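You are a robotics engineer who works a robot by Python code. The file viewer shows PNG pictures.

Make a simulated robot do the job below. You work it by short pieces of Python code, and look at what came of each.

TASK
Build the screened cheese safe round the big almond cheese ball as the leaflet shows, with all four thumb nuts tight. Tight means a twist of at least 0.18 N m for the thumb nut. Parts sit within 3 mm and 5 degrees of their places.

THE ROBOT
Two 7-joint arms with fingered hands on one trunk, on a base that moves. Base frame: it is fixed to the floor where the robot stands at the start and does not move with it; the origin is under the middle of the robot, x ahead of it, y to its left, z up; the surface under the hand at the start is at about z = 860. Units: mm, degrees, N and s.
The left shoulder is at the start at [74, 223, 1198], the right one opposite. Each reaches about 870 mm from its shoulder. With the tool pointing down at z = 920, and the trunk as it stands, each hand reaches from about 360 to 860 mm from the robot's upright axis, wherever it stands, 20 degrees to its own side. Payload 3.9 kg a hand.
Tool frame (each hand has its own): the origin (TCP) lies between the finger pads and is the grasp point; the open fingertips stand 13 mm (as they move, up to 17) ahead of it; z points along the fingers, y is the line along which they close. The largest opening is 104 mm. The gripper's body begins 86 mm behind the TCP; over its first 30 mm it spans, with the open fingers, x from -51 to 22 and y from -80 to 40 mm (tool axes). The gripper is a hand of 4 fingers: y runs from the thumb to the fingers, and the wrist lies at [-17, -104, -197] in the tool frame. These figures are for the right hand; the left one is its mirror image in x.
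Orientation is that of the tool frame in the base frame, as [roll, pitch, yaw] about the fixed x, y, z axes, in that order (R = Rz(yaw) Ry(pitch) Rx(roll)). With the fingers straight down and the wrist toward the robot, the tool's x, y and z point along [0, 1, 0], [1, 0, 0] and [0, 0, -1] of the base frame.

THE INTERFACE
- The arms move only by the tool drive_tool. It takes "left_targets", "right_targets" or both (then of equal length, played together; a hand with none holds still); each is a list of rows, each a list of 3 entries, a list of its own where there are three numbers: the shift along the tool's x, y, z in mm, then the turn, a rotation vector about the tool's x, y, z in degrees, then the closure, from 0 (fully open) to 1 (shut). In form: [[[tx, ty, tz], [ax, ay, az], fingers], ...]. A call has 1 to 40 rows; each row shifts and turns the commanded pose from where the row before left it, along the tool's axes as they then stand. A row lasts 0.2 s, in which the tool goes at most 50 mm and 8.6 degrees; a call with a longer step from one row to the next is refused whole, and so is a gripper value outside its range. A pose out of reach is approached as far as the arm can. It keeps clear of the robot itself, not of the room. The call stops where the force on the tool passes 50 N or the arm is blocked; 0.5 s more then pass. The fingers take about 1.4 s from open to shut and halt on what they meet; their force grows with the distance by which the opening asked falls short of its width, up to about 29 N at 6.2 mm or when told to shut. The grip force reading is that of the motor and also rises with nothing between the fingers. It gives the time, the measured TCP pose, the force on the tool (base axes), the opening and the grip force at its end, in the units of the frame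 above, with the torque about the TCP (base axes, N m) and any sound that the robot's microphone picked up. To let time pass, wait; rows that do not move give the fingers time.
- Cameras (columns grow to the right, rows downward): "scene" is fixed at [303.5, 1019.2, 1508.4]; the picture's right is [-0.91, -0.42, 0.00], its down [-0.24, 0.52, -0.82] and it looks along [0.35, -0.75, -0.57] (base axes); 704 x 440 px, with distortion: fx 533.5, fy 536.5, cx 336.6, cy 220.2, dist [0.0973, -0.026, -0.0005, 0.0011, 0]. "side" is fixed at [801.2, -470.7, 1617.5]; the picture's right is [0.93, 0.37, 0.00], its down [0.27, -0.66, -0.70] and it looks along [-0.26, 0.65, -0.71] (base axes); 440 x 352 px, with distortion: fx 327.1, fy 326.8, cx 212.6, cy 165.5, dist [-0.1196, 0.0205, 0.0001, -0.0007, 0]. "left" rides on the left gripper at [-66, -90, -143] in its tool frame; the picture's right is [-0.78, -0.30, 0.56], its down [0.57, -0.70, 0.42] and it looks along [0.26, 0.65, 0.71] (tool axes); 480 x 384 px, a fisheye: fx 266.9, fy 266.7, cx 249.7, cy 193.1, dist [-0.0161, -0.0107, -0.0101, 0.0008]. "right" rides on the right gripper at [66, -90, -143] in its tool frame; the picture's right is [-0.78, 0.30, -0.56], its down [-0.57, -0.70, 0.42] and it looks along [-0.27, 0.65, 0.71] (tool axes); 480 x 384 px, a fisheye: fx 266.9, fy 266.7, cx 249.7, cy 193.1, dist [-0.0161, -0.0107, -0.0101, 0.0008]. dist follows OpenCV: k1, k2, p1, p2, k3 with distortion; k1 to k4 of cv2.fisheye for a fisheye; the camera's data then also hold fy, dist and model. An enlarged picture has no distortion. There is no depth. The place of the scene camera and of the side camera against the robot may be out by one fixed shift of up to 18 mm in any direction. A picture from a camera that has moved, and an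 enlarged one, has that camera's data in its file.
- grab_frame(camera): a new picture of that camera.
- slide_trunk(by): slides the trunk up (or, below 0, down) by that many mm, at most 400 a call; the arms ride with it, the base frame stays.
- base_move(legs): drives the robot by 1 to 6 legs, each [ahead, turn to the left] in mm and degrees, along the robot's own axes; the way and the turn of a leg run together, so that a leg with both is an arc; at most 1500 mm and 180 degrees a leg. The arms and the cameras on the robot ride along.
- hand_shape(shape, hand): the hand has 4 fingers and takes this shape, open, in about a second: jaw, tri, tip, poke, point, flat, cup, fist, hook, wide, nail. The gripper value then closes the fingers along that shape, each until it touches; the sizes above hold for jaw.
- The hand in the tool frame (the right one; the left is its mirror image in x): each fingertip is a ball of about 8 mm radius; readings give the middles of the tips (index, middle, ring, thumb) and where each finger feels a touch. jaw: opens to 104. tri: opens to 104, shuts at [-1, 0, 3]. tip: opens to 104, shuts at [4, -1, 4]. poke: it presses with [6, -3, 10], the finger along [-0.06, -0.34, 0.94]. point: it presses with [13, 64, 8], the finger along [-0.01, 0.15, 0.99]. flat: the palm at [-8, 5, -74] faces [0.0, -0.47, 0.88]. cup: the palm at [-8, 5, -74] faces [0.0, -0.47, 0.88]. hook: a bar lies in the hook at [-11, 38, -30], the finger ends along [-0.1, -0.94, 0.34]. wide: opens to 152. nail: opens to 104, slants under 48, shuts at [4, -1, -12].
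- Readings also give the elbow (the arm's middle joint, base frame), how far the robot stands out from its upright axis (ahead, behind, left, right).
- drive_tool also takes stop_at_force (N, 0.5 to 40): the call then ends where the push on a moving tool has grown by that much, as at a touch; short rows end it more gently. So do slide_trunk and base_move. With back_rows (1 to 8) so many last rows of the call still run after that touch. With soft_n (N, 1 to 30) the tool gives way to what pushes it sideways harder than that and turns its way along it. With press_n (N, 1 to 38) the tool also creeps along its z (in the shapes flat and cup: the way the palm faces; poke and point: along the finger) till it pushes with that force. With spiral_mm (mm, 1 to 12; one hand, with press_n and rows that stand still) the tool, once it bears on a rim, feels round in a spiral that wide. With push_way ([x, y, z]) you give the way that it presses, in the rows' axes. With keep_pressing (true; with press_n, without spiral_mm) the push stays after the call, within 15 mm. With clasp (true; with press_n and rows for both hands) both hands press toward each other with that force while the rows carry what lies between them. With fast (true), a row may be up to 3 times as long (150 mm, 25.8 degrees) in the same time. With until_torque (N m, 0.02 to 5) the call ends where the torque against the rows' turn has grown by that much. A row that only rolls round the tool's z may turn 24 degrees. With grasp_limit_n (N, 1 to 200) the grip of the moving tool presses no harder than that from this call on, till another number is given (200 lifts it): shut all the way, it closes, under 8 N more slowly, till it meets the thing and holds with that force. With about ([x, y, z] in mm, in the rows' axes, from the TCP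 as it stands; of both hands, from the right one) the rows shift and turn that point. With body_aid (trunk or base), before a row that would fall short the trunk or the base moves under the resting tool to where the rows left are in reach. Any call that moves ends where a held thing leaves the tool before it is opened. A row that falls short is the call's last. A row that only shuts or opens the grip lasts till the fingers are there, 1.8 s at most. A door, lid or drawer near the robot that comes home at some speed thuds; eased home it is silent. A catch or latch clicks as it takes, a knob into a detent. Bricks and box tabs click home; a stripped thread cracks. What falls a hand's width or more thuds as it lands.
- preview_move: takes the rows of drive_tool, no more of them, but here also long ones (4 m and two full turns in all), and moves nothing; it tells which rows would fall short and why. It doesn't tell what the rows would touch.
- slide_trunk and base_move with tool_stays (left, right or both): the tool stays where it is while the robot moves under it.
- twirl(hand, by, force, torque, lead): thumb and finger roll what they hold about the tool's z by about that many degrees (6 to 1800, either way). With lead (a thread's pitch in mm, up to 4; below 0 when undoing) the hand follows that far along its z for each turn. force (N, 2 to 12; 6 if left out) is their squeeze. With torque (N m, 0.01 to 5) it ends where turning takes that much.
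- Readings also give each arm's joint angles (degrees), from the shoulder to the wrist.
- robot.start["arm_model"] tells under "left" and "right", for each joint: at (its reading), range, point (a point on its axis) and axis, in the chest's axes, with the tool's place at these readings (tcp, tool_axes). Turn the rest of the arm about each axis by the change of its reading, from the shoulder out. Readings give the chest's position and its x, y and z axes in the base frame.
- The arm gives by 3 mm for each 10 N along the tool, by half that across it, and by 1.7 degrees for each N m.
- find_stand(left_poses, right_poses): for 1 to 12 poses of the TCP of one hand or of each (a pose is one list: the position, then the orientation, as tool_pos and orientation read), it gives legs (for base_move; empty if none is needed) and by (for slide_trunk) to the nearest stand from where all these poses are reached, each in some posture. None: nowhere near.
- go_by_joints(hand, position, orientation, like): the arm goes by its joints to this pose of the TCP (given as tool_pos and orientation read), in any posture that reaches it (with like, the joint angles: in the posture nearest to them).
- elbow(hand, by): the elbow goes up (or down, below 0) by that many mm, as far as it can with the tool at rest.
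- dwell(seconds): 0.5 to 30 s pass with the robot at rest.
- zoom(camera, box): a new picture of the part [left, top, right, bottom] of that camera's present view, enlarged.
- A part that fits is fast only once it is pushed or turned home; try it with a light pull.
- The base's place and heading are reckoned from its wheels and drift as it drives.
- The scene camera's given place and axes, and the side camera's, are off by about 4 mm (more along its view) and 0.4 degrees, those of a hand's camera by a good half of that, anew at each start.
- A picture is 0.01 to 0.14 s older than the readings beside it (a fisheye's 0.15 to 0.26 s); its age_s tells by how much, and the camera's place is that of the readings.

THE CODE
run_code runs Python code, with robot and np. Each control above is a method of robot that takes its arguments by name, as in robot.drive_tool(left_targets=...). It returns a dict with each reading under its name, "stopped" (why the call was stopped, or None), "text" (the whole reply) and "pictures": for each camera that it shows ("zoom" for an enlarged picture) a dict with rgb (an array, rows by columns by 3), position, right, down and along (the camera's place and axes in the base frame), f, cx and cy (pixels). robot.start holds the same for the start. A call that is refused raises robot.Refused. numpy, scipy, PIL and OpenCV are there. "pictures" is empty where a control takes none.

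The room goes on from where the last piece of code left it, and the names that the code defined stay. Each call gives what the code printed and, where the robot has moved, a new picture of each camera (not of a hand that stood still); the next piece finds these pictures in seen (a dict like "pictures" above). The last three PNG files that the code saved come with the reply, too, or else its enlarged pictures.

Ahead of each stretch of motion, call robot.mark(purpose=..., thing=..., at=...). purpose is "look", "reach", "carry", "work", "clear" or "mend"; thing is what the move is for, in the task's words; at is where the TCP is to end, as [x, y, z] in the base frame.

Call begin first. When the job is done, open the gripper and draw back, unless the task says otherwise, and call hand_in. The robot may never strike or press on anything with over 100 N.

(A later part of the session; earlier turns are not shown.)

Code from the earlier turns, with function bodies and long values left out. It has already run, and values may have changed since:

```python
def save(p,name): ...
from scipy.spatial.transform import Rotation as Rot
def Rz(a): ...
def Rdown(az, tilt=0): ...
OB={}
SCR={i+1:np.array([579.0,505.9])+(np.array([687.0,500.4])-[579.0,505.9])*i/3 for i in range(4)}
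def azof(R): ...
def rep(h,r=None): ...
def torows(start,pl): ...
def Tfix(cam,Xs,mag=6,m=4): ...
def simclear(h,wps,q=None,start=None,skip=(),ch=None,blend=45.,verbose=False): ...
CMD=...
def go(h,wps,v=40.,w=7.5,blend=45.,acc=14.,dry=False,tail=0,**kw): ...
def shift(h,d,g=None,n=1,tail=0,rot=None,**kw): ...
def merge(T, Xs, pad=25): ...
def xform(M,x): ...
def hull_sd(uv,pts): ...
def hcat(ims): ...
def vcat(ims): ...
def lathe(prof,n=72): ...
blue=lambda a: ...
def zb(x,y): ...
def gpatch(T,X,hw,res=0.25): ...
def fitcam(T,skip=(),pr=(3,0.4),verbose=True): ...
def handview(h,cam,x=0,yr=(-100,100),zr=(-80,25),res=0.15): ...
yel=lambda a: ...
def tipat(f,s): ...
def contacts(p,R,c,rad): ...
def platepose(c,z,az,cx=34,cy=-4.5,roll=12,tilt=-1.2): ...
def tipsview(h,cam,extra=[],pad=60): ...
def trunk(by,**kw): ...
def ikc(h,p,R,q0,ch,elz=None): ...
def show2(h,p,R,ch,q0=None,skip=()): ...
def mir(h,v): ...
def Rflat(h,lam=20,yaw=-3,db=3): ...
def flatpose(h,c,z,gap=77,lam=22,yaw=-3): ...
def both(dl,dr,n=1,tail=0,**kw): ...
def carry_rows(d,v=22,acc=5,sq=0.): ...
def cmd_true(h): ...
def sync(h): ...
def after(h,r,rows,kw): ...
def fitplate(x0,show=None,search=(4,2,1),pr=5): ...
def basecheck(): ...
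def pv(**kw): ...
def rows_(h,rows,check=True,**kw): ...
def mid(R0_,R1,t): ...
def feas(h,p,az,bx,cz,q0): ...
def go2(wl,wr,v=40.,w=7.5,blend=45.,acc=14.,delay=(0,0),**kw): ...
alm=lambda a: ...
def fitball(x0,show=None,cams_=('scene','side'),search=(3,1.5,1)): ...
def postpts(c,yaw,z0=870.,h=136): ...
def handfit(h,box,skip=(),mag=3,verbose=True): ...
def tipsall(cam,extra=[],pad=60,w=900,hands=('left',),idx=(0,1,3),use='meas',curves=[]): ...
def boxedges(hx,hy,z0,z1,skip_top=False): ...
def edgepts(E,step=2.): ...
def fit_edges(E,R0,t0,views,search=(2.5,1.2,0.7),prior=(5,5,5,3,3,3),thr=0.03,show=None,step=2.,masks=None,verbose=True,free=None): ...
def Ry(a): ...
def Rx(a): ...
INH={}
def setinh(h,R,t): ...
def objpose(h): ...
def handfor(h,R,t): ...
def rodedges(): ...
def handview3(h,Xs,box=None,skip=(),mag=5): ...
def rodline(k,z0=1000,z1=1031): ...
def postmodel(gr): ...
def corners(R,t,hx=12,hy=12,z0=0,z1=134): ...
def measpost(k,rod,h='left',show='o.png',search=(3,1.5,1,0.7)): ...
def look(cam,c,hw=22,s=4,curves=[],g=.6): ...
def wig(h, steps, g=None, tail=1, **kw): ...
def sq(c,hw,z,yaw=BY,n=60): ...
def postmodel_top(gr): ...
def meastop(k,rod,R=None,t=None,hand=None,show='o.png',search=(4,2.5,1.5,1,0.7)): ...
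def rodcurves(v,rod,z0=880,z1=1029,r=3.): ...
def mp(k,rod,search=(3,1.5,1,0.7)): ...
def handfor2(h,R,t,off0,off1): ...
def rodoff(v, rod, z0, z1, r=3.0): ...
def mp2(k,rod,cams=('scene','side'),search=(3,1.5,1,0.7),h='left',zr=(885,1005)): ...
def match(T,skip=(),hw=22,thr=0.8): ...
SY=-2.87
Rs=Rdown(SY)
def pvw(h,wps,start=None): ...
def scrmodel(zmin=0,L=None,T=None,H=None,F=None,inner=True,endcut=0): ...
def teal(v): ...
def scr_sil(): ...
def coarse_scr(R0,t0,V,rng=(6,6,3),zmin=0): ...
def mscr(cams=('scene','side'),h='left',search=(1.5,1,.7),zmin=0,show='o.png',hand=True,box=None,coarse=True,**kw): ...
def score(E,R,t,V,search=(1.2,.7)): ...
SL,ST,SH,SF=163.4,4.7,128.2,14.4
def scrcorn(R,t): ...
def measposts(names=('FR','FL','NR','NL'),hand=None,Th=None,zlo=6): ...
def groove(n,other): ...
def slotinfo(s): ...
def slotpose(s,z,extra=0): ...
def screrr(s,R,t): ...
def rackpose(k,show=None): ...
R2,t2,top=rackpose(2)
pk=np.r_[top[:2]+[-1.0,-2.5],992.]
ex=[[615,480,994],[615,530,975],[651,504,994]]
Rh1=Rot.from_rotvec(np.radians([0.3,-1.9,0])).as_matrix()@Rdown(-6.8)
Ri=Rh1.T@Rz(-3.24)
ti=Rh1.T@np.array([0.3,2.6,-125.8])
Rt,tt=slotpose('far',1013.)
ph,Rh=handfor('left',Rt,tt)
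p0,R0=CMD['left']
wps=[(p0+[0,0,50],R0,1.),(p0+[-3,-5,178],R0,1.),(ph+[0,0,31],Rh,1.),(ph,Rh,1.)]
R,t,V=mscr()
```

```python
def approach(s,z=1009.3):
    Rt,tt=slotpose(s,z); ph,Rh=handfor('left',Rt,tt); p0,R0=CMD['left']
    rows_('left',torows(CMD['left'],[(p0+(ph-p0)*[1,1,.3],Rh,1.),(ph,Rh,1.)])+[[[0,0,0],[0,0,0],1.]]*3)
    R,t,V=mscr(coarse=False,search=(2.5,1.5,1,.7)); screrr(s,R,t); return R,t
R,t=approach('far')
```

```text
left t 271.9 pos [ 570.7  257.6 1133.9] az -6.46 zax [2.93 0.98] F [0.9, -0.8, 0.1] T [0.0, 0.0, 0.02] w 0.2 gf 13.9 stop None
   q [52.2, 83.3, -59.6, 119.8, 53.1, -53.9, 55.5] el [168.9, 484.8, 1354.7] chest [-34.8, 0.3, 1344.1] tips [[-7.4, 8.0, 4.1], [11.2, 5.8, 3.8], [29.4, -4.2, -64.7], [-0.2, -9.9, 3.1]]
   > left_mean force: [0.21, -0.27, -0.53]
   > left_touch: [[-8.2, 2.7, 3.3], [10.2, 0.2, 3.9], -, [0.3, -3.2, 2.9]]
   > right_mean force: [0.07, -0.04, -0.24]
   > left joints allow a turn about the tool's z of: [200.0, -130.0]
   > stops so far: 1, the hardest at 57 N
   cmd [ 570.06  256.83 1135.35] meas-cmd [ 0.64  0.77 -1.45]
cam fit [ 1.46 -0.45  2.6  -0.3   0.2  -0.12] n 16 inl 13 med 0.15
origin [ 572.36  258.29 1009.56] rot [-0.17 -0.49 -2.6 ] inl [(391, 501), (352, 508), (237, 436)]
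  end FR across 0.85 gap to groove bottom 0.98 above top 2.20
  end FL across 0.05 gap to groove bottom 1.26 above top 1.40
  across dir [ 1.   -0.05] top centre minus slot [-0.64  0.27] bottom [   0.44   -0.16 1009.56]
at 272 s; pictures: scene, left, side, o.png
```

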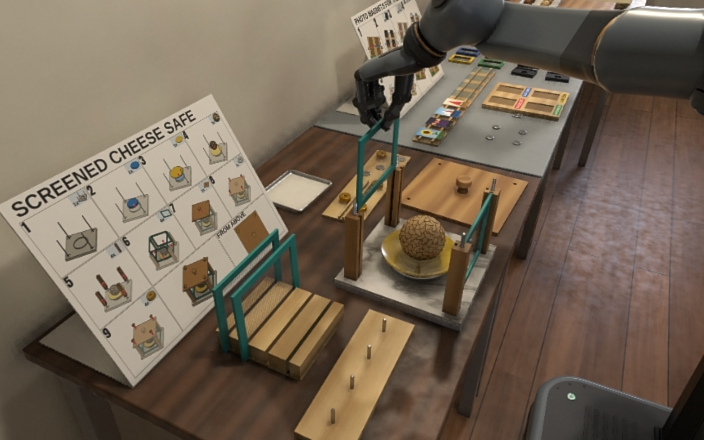

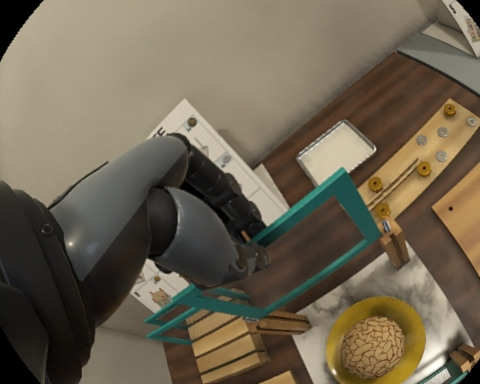

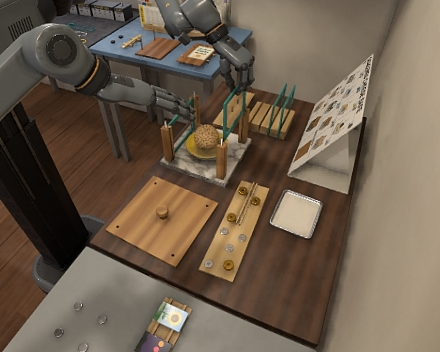

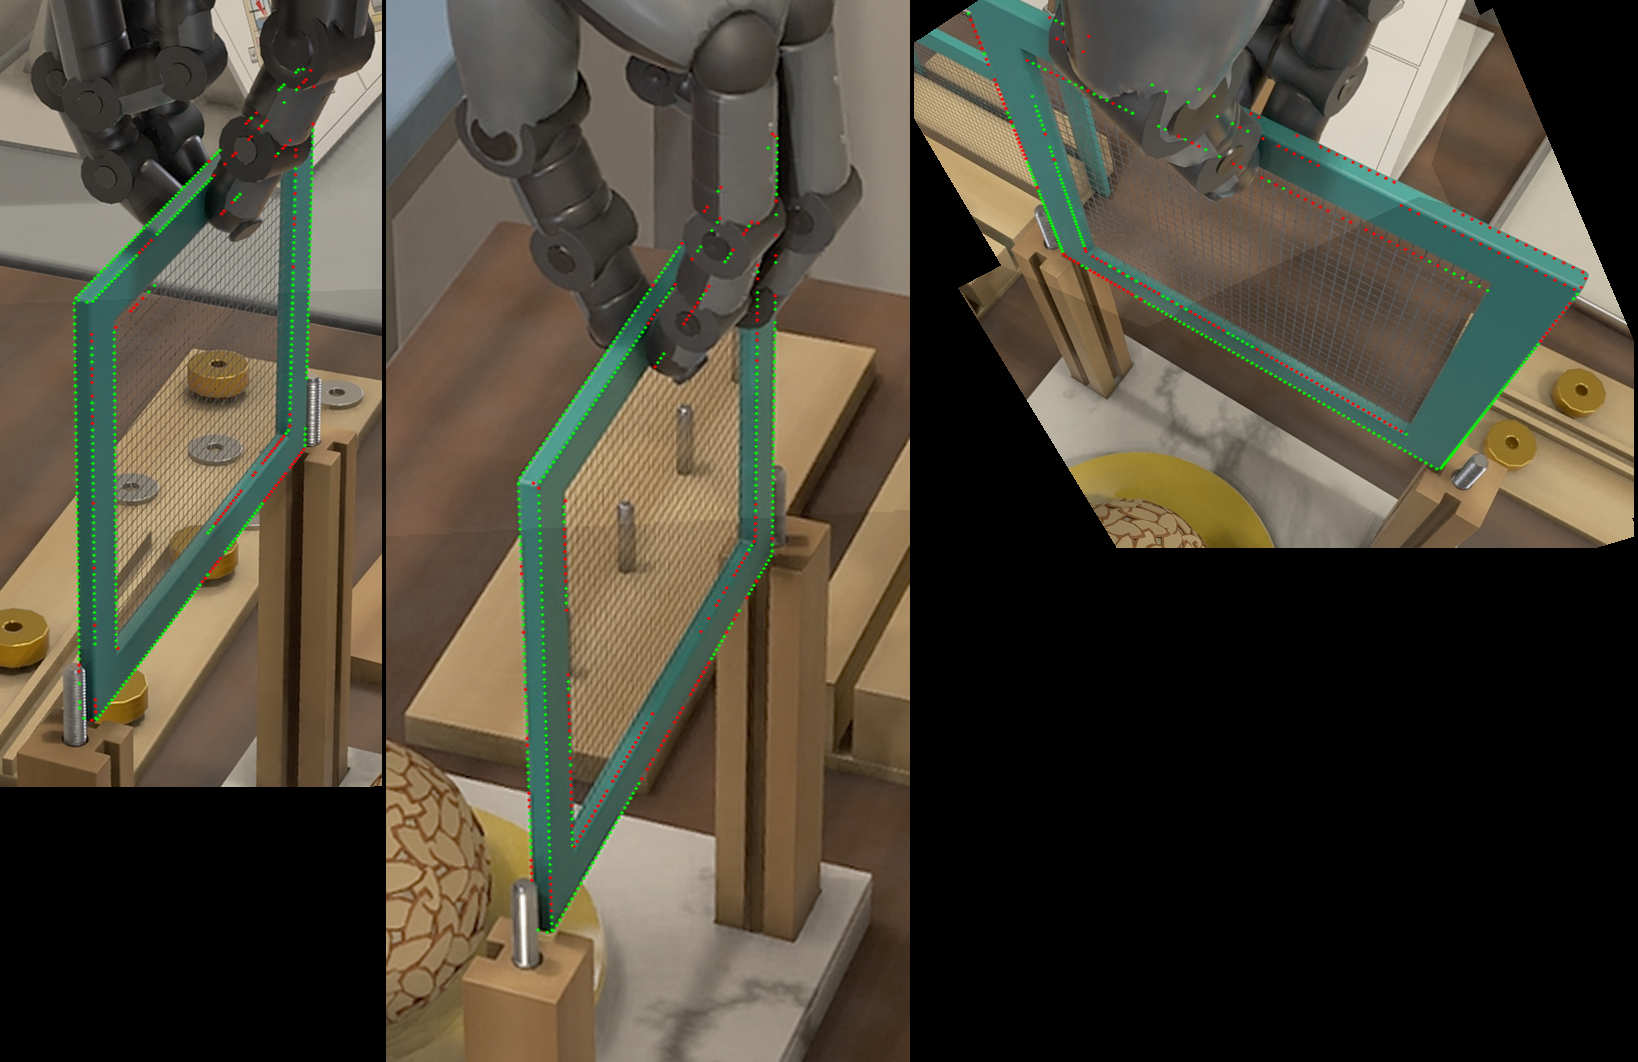

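```python
shift('left',[0,0.1,-0.5],rot=[0.05,0.22,-0.28],tail=3)
R,t,V=mscr(coarse=False,search=(1.5,1,.7)); screrr('far',R,t)
R2,t2=fit_edges(scrmodel(),R,t,V[:2],search=(1,.7)); screrr('far',R2,t2)
```

```text
left t 272.8 pos [ 569.5  259.1 1135. ] az -7.05 zax [2.27 1.23] F [0.1, 0.0, -0.3] T [-0.01, 0.04, -0.01] w 0.2 gf 14.1 stop None
   q [52.6, 83.1, -59.7, 119.4, 54.2, -54.2, 54.3] el [174.4, 485.6, 1353.8] chest [-34.7, 0.3, 1344.1] tips [[-7.4, 8.0, 4.1], [11.2, 5.8, 3.8], [29.4, -4.2, -64.7], [-0.2, -9.9, 3.1]]
   > left_mean force: [0.16, -0.12, 0.06]
   > left_touch: [[-7.4, 2.8, 3.5], [11.3, 0.7, 4.5], -, [0.1, -3.4, 3.2]]
   > right_mean force: [-0.05, -0.33, 0.33]
   > left joints allow a turn about the tool's z of: [200.0, -130.0]
   > stops so far: 1, the hardest at 57 N
   cmd [ 570.06  256.93 1134.85] meas-cmd [-0.56  2.17  0.15]
cam fit [ 1.97 -0.02  1.31 -0.2   0.01 -0.05] n 19 inl 17 med 0.16
origin [ 570.81  259.14 1008.8 ] rot [ 0.02  0.17 -3.06] inl [(371, 529), (376, 505), (302, 461)]
  end FR across -1.39 gap to groove bottom 1.75 above top 1.17
  end FL across -0.89 gap to groove bottom 0.48 above top 0.91
  across dir [ 1.   -0.05] top centre minus slot [-0.72  0.63] bottom [  -1.11    0.69 1008.8 ]
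origin [ 570.7   259.77 1008.54] rot [ 0.24  0.14 -3.08] inl [(386, 510), (369, 507)]
  end FR across -1.57 gap to groove bottom 2.37 above top 0.59
  end FL across -0.99 gap to groove bottom -0.13 above top 0.97
  across dir [ 1.   -0.05] top centre minus slot [-0.92  0.76] bottom [  -1.21    1.31 1008.54]
at 273 s; pictures: scene, side, o.png
```

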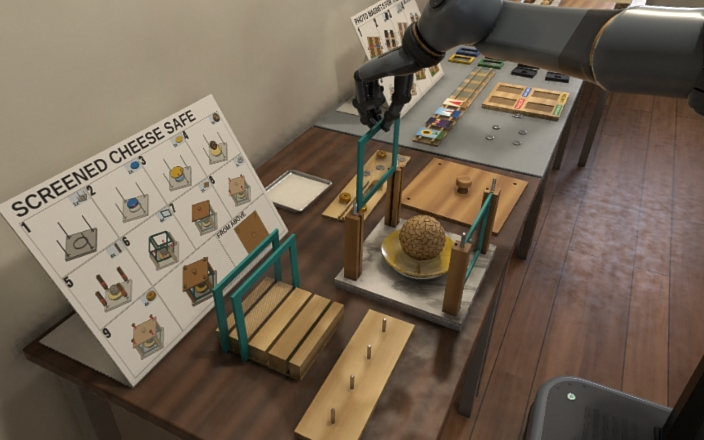

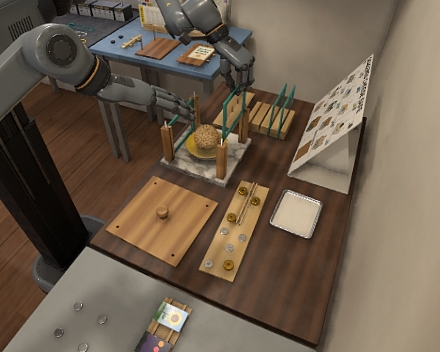

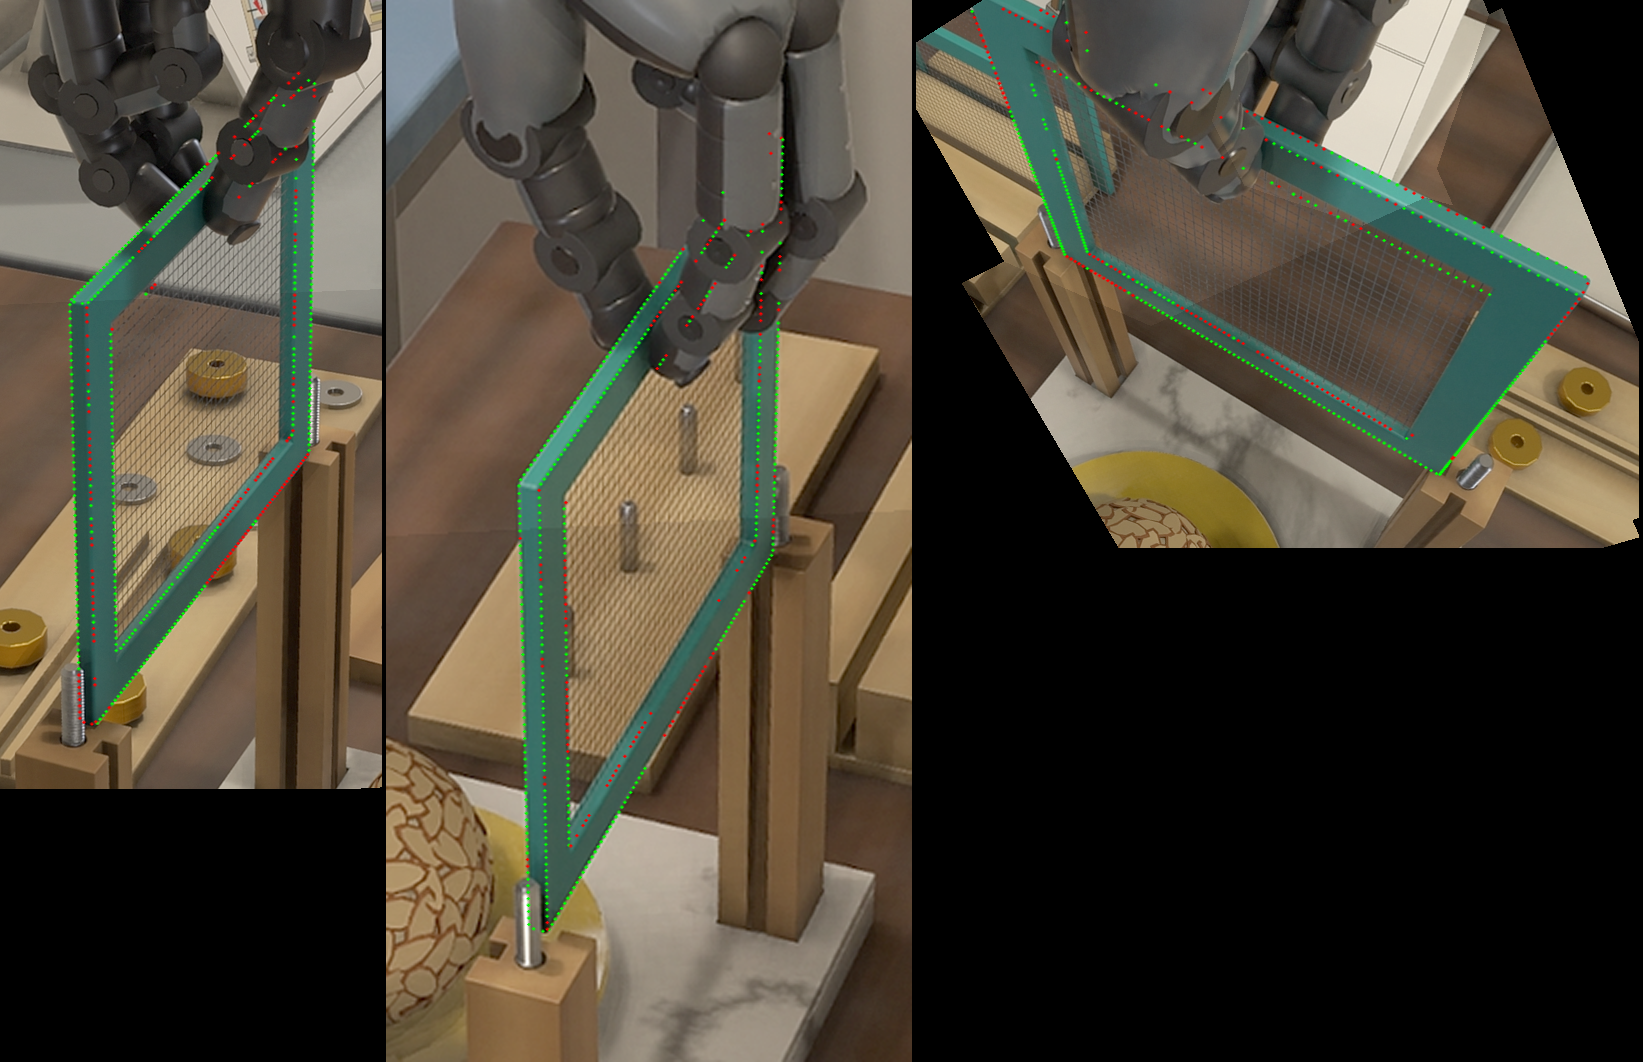

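```python
shift('left',[1.05,-0.75,0],tail=3)
R,t,V=mscr(coarse=False,search=(1.5,1,.7)); screrr('far',R,t)
R2,t2=fit_edges(scrmodel(),R,t,V[:2],search=(1,.7)); screrr('far',R2,t2)
```

```text
left t 273.7 pos [ 569.5  256.7 1135. ] az -7.05 zax [2.27 1.23] F [-0.2, 0.0, -0.1] T [0.01, -0.02, -0.02] w 0.0 gf 14.0 stop None
   q [52.6, 82.9, -59.7, 119.3, 54.1, -54.3, 54.3] el [176.5, 485.3, 1354.7] chest [-34.7, 0.3, 1344.1] tips [[-7.4, 8.0, 4.1], [10.6, 7.2, 4.6], [29.4, -4.2, -64.7], [0.7, -8.6, 2.4]]
   > left_mean force: [0.22, -0.42, -0.5]
   > left_touch: [[-7.9, 1.8, 2.5], [11.7, 1.4, 4.5], -, [1.0, -2.9, 2.7]]
   > right_mean force: [0.35, 0.3, -0.13]
   > left joints allow a turn about the tool's z of: [200.0, -130.0]
   > stops so far: 1, the hardest at 57 N
   cmd [ 571.11  256.18 1134.85] meas-cmd [-1.61  0.52  0.15]
cam fit [ 1.52  0.62  1.74 -0.23  0.1  -0.06] n 19 inl 16 med 0.14
origin [ 571.41  258.11 1008.46] rot [-0.15  0.17 -3.69] inl [(358, 528), (356, 488), (282, 467)]
  end FR across -1.63 gap to groove bottom 0.76 above top 1.06
  end FL across 0.66 gap to groove bottom 1.49 above top 0.34
  across dir [ 1.   -0.05] top centre minus slot [-0.09 -0.04] bottom [  -0.5    -0.34 1008.46]
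origin [ 571.37  258.68 1008.26] rot [ 0.05  0.12 -3.71] inl [(394, 514), (355, 486)]
  end FR across -1.74 gap to groove bottom 1.32 above top 0.59
  end FL across 0.63 gap to groove bottom 0.93 above top 0.41
  across dir [ 1.   -0.05] top centre minus slot [-0.29  0.11] bottom [  -0.55    0.23 1008.26]
at 274 s; pictures: scene, side, o.png
```

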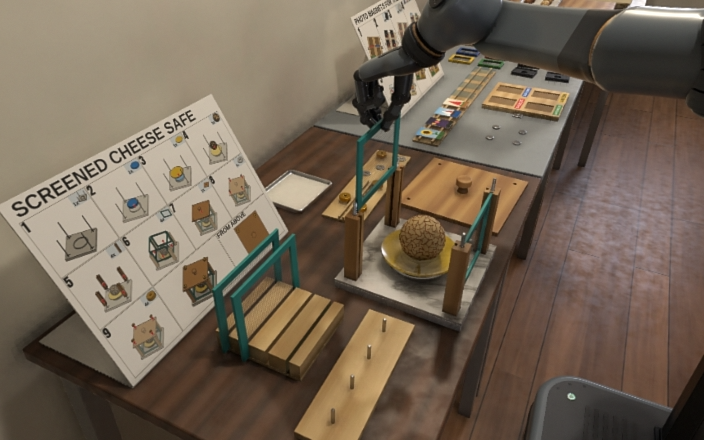

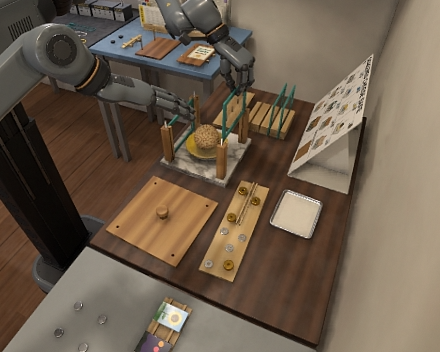

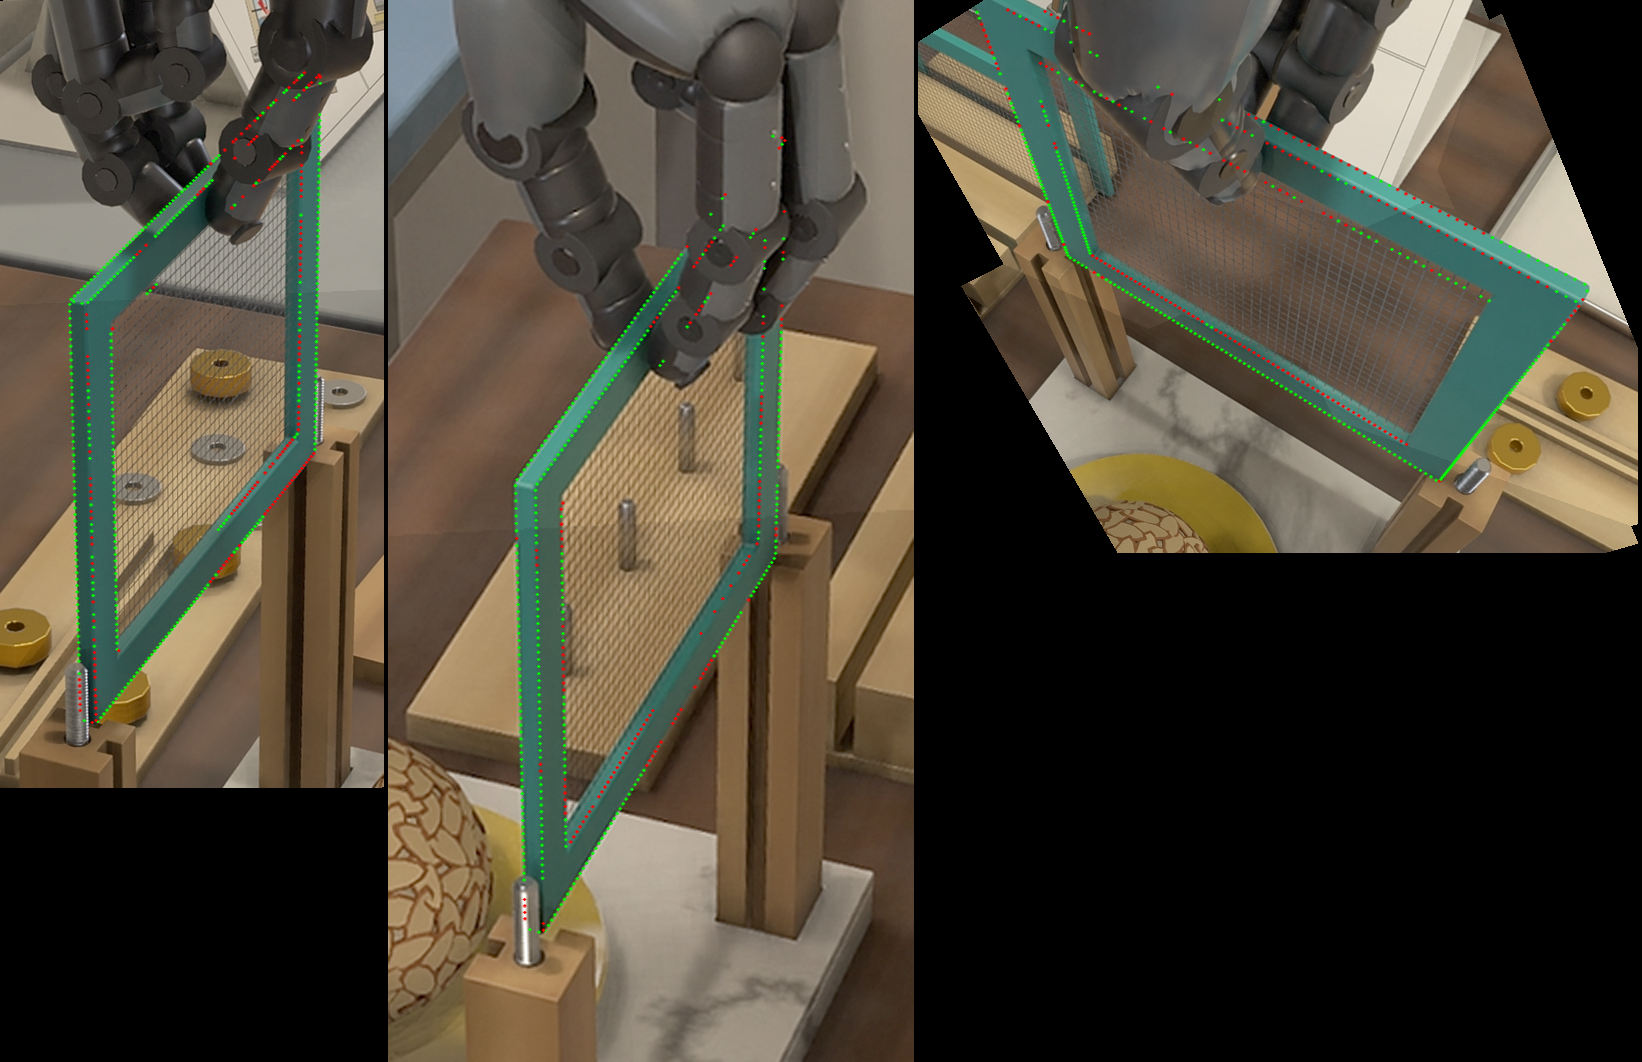

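```python
robot.mark(purpose='work',thing='second screen into the far grooves',at=[571,256,1004])
wig('left',[([0.15,0,0],[0,0,0.3])]*2+[([0.1,0,-0.5],[0,0,0.15])]*3+[([0,0,-1.5],[0,0,0])]*4,tail=2,stop_at_force=3)
R,t,V=mscr(coarse=False,search=(4,2.5,1.5,1,.7)); screrr('far',R,t)
```

```text
left t 276.1 pos [ 571.9  256.3 1128.5] az -6.06 zax [2.26 1.37] F [0.2, 0.6, -0.8] T [0.02, -0.02, -0.01] w 0.0 gf 14.2 stop None
   q [52.0, 82.1, -60.0, 118.9, 52.5, -54.6, 55.8] el [178.2, 481.9, 1350.4] chest [-34.6, 0.3, 1344.1] tips [[-7.4, 8.0, 4.1], [10.6, 7.2, 4.6], [29.4, -4.2, -64.7], [0.7, -8.6, 2.4]]
   > left_mean force: [-0.21, 0.28, -0.11]
   > left_touch: [[-7.7, 1.6, 3.1], [10.9, 1.4, 3.8], -, [0.5, -2.6, 3.1]]
   > right_mean force: [0.01, 0.09, 0.27]
   > left joints allow a turn about the tool's z of: [200.0, -130.0]
   > stops so far: 1, the hardest at 57 N
   cmd [ 571.71  256.18 1127.35] meas-cmd [0.19 0.12 1.15]
cam fit [ 1.5  -0.32  0.37 -0.3   0.16 -0.06] n 17 inl 15 med 0.15
origin [ 572.13  258.1  1002.39] rot [ 0.08  0.4  -2.77] inl [(276, 476), (372, 476), (351, 419)]
  end FR across 0.40 gap to groove bottom 0.77 above top -5.33
  end FL across 0.08 gap to groove bottom 1.46 above top -5.41
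  across dir [ 1.   -0.05] top centre minus slot [ 1.11 -0.58] bottom [   0.22   -0.36 1002.39]
at 276 s; pictures: scene, left, side, o.png
```

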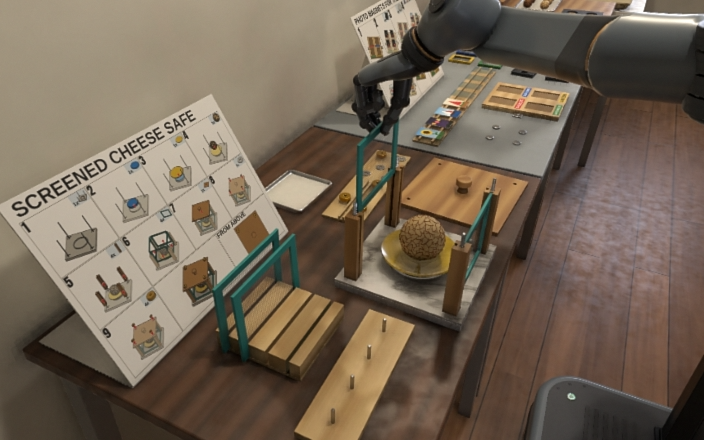

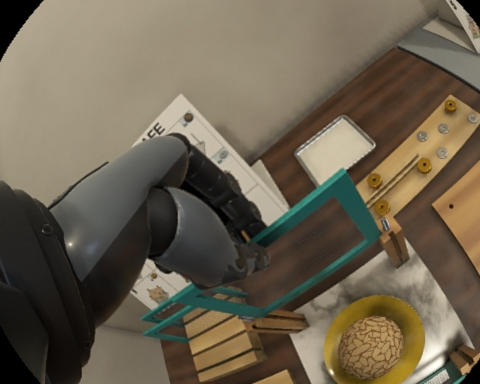

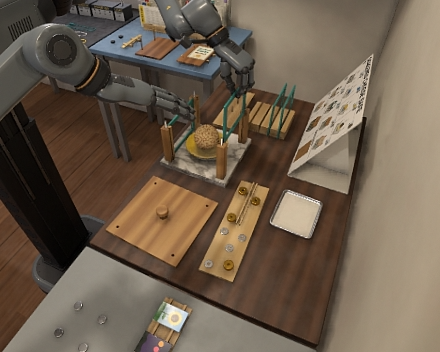

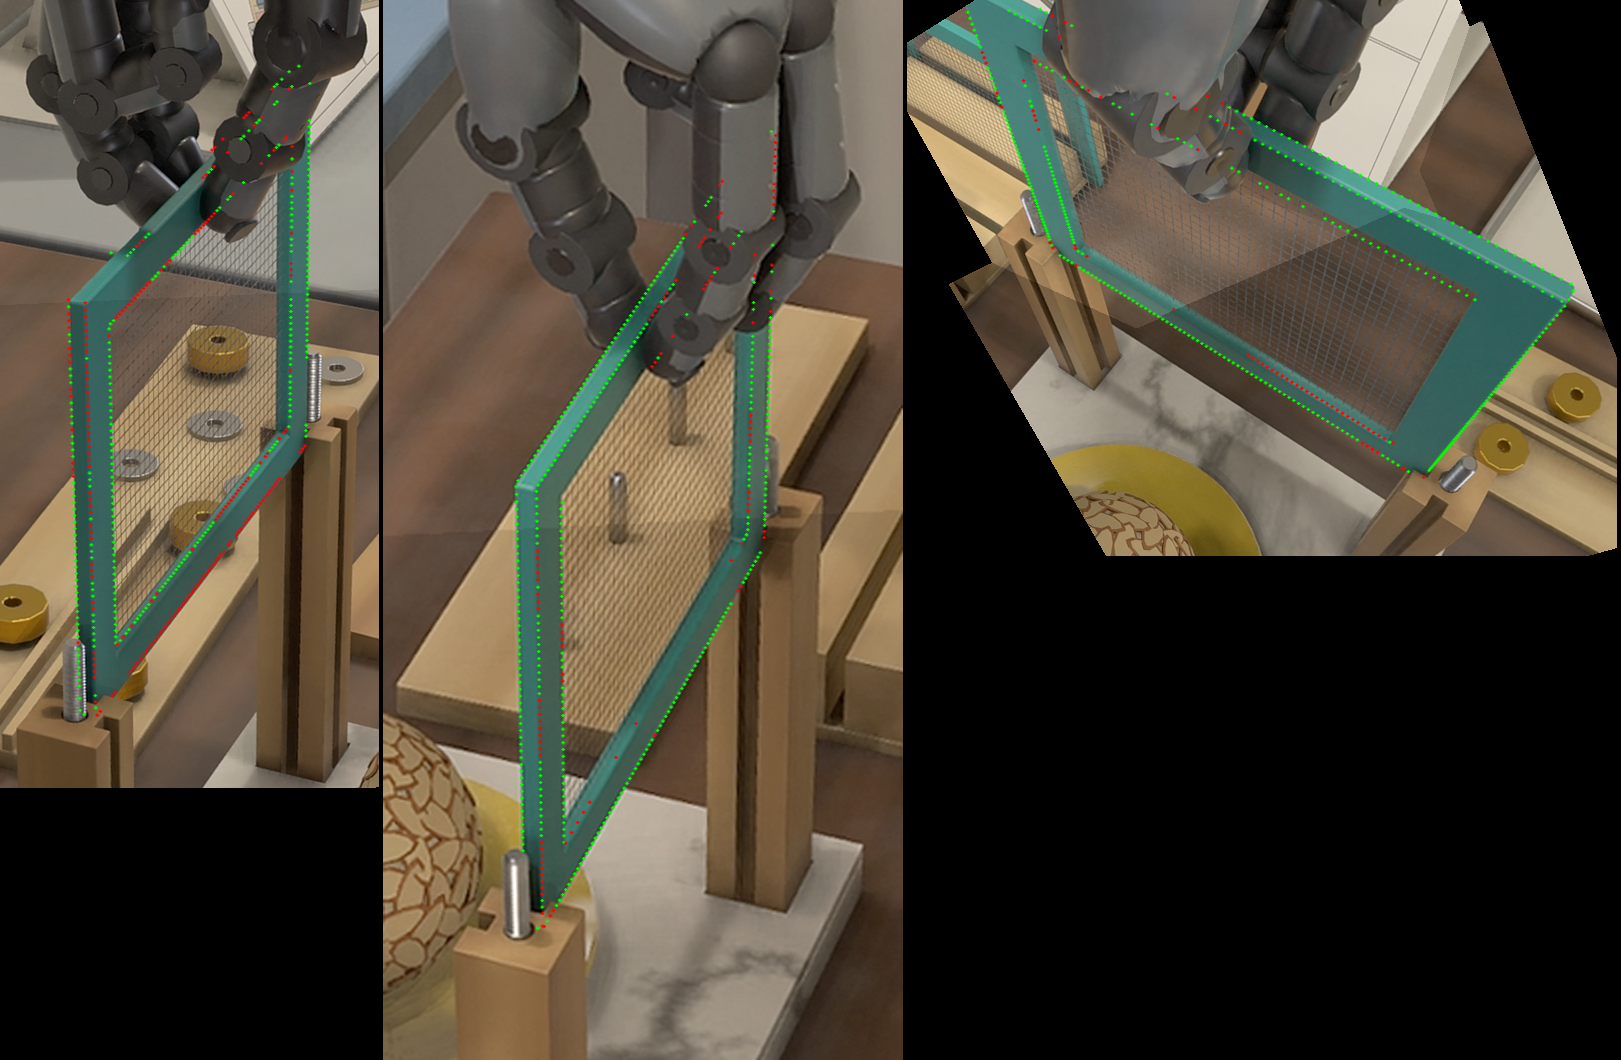

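```python
wig('left',[([-0.2,0.1,-5],[0,-0.08,0])]*4+[([0,0,-5],[0,0,0])]*20+[([0,0,-3],[0,0,0]),([0,0,-2],[0,0,0]),([0,0,-1.2],[0,0,0])],tail=2,stop_at_force=4)
print(objpose('left')[1])
p0,R0=CMD['left']
for k in (3,4):
    pk=np.r_[SCR[k]+[-1,-2.5],992.]
    print(k,pvw('left',[(p0+[0,0,60],R0,.86),(pk+[0,0,70],Rs,.86),(pk,Rs,.86),(pk+[0,0,178],Rs,1)]))
R3,t3,top3=rackpose(3,'o.png'); R4,t4,top4=rackpose(4)
```

```text
resync; cmd was [ 570.91  256.58 1001.15]
left t 282.4 pos [ 571.6  257.2 1003.4] az -6.08 zax [2.67 1.53] F [-0.1, 0.6, 0.5] T [0.01, -0.01, -0.05] w 1.1 gf 14.0 stop stopped in row 29 (left hand): the force on the tool changed by as much as was asked; the commanded pose now lies on the row's line, as far along as the tool got
   q [41.4, 72.3, -65.7, 109.5, 33.2, -45.7, 62.6] el [182.9, 472.5, 1286.6] chest [-35.5, 0.2, 1344.7] tips [[-6.6, 7.1, 3.7], [10.9, 6.4, 4.1], [29.4, -4.2, -64.7], [-1.0, -8.8, 2.1]]
   > left_mean force: [0.11, -0.2, 5.14]
   > left_touch: [[-7.9, 2.1, 2.3], [11.4, 0.9, 4.0], -, [0.5, -2.6, 3.5]]
   > right_mean force: [-0.16, 0.21, -0.02]
   > left joints allow a turn about the tool's z of: [30.0, -130.0]
   > stops so far: 1, the hardest at 57 N
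   > stopped in row 29 (left hand): the force on the tool changed by as much as was asked; the commanded pose now lies on the row's line, as far along as the tool got
   cmd [ 572.69  257.74 1003.56] meas-cmd [-1.09 -0.54 -0.16]
[573.65 260.37 878.62]
3 every row is in reach
left fingertips at the last pose, as now bent (base frame): [[657.0, 492.0, 1167.0], [657.0, 510.0, 1166.0], [647.0, 530.0, 1235.0], [641.0, 500.0, 1168.0]]
4 every row is in reach
left fingertips at the last pose, as now bent (base frame): [[693.0, 490.0, 1167.0], [693.0, 508.0, 1166.0], [684.0, 528.0, 1235.0], [677.0, 498.0, 1168.0]]
origin [649.98 505.97 865.83] rot [-0.07  0.55 -2.93] inl [(182, 276), (182, 252)]
top [651.21 506.07 994.02]
origin [687.54 500.59 865.9 ] rot [-0.05 -0.28 -2.98] inl [(402, 430), (353, 443)]
top [686.93 500.73 994.1 ]
at 282 s; pictures: scene, left, side, o.png
```

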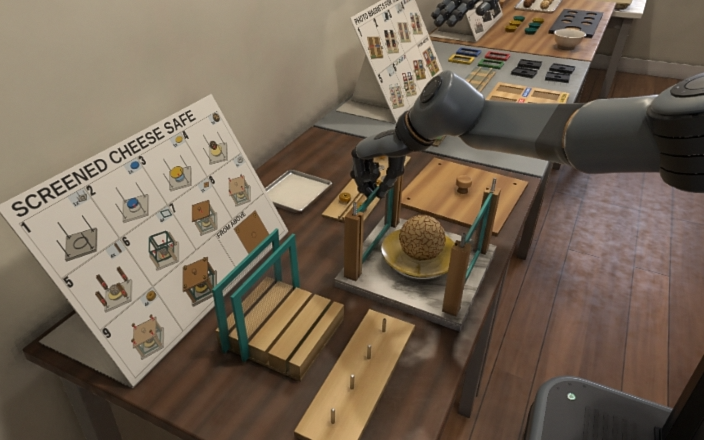

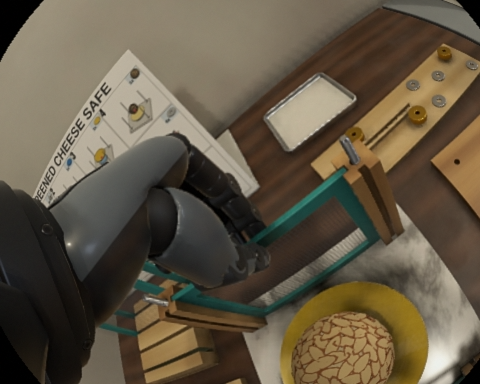

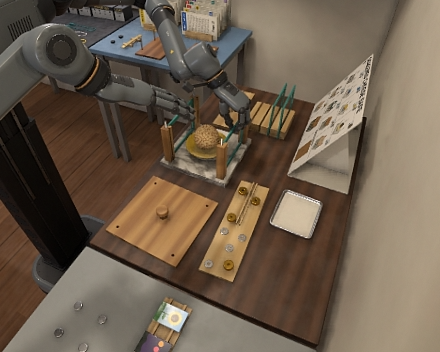

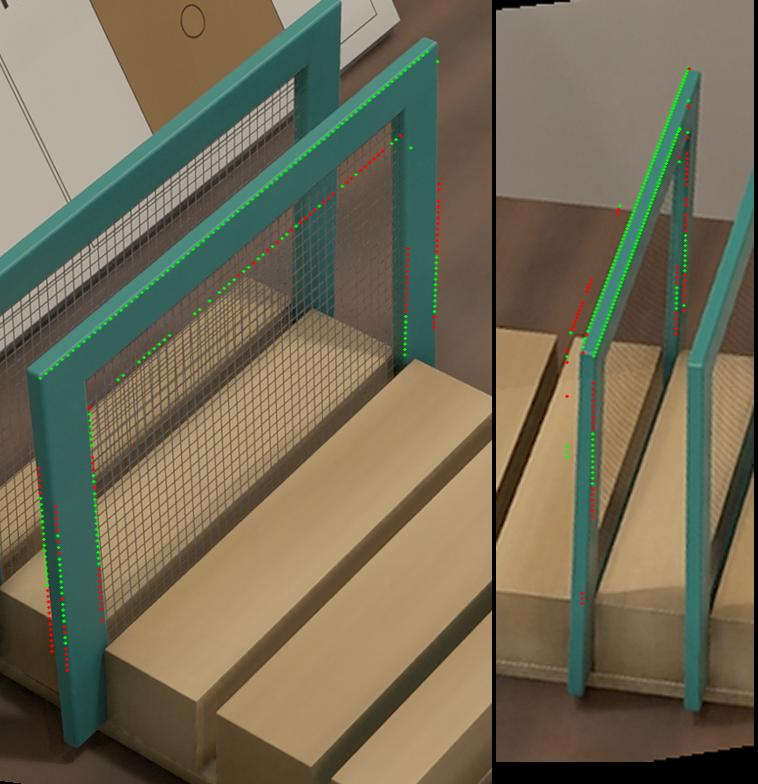

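```python
def rackpose(k,show=None):
    best=None
    t0=np.r_[SCR[k],865.8]; Xs=scrcorn(Rz(SY),t0)
    V=[merge(Tfix(c,Xs,m=10),Xs,50) for c in('scene','side')]
    for a in(-2,-1,0,1,2,3):
        R=Rz(SY)@Ry(a); n,R1,t1=score(scrmodel(zmin=32),R,t0+[-a*0.25,0,0],V,search=(2,1.2,.7))
        if best is None or n>best[0]: best=(n,R1,t1)
    R,t=fit_edges(scrmodel(zmin=32),best[1],best[2],V,search=(.7,),show=show); top=t+R[:,2]*SH; print('top',top); return R,t,top
R3,t3,top3=rackpose(3,'o.png')
```

```text
origin [651.05 502.63 865.93] rot [-0.03  2.05 -2.94] inl [(343, 400), (278, 436)]
top [655.64 502.47 994.04]
at 282 s; pictures: o.png
```

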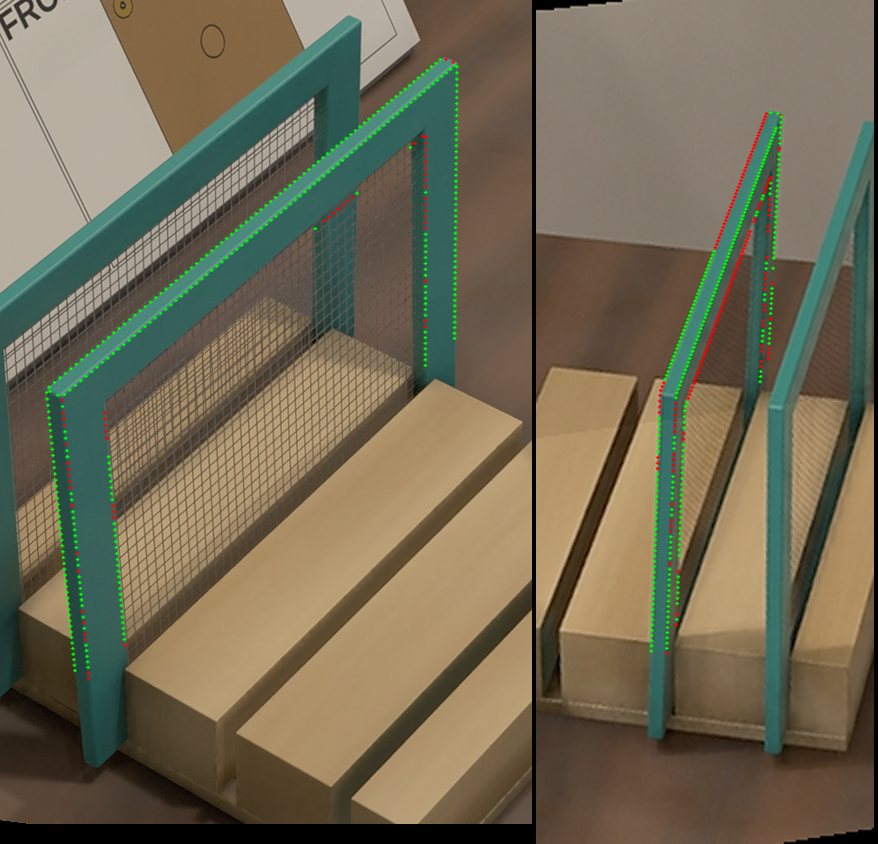

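```python
robot.mark(purpose='clear',thing='screen (far)',at=[575,265,1060])
rows_('left',[[[0,0,0],[0,0,0],0.87]])
p0,R0=CMD['left']
pk=np.array([649.2,top3[1]-2.5,992.3])
wps=[(p0+[0,0,30],R0,0.87),(p0+[22,45,62],Rs,0.87),(pk+[3,0,68],Rs,0.87),(pk+[3.6,0,16],Rs,0.87)]
simclear('left',wps,skip=('scr3',),blend=30)
robot.mark(purpose='reach',thing='third screen',at=[float(x) for x in pk])
go('left',wps,blend=30)
wig('left',[([0,0,-4],[0,0,0]),([-0.6,0,-4],[0,0,0]),([-1.5,0,-4],[0,0,0]),([-1.5,0,-4],[0,0,0])],stop_at_force=3,tail=1)
ex=[[651,480,994],[651,530,975],[687,504,994]]
save(hcat([tipsall('scene',ex,w=700),tipsall('side',ex,w=700)]),'o.png')
```

```text
left t 283.7 pos [ 572.7  257.9 1002.5] az -5.98 zax [2.67 1.53] F [-0.1, -0.5, -0.4] T [0.02, -0.02, 0.01] w 13.1 gf 0.1 stop None
   q [41.4, 72.3, -65.7, 109.4, 33.1, -45.6, 62.6] el [182.9, 472.5, 1286.6] chest [-35.2, 0.3, 1344.7] tips [[-8.6, 14.3, 3.8], [11.1, 14.0, 3.6], [29.3, -7.2, -56.4], [-0.4, -15.9, 4.1]]
   > left_mean force: [-0.13, 0.07, 0.8]
   > right_mean force: [0.07, 0.05, -0.05]
   > left joints allow a turn about the tool's z of: [30.0, -130.0]
   > stops so far: 1, the hardest at 57 N
   cmd [ 572.69  257.74 1003.56] meas-cmd [ 0.01  0.16 -1.06]
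 clear [(63, 'scr4', 'knuck', [653.0, 500.0, 1008.0]), (68, 'rodFL', 'knuck', [573.0, 258.0, 1012.0]), (77, 'post3', 'knuck', [573.0, 258.0, 1012.0])] 
  end q [ 51.  68. -62.  63.  87. -37.   2.] el [ 217.  454. 1301.] margins [108.  67.  82.  32.  77.  68. 110.]
left t 286.6 pos [ 652.3  497.9 1007.9] az -2.80 zax [0.1 0.1] F [-0.9, -0.2, 0.0] T [0.0, -0.02, -0.02] w 13.2 gf 0.0 stop None
   q [50.8, 68.5, -62.9, 63.7, 87.3, -36.5, 2.3] el [215.8, 453.9, 1303.1] chest [-35.1, 0.7, 1343.8] tips [[-8.6, 14.3, 3.8], [11.1, 14.0, 3.6], [29.6, -6.2, -54.3], [-0.4, -15.9, 4.1]]
   > left joints allow a turn about the tool's z of: [20.0, -100.0]
   > stops so far: 1, the hardest at 57 N
   cmd [ 652.8   499.97 1008.3 ] meas-cmd [-0.5  -2.07 -0.4 ]
left t 287.7 pos [648.6 500.7 991.3] az -2.80 zax [0.1 0.1] F [0.1, -0.4, -1.1] T [-0.02, -0.03, 0.0] w 13.2 gf 0.0 stop None
   q [49.5, 67.8, -62.9, 63.2, 86.9, -35.0, 2.1] el [214.1, 454.6, 1292.9] chest [-35.1, 0.8, 1343.8] tips [[-8.6, 14.3, 3.8], [11.1, 14.0, 3.6], [29.6, -6.2, -54.3], [-0.4, -15.9, 4.1]]
   > left joints allow a turn about the tool's z of: [0.0, 0.0]
   > stops so far: 1, the hardest at 57 N
   cmd [649.2  499.97 992.3 ] meas-cmd [-0.6   0.73 -1.  ]
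at 288 s; pictures: scene, left, side, o.png
```

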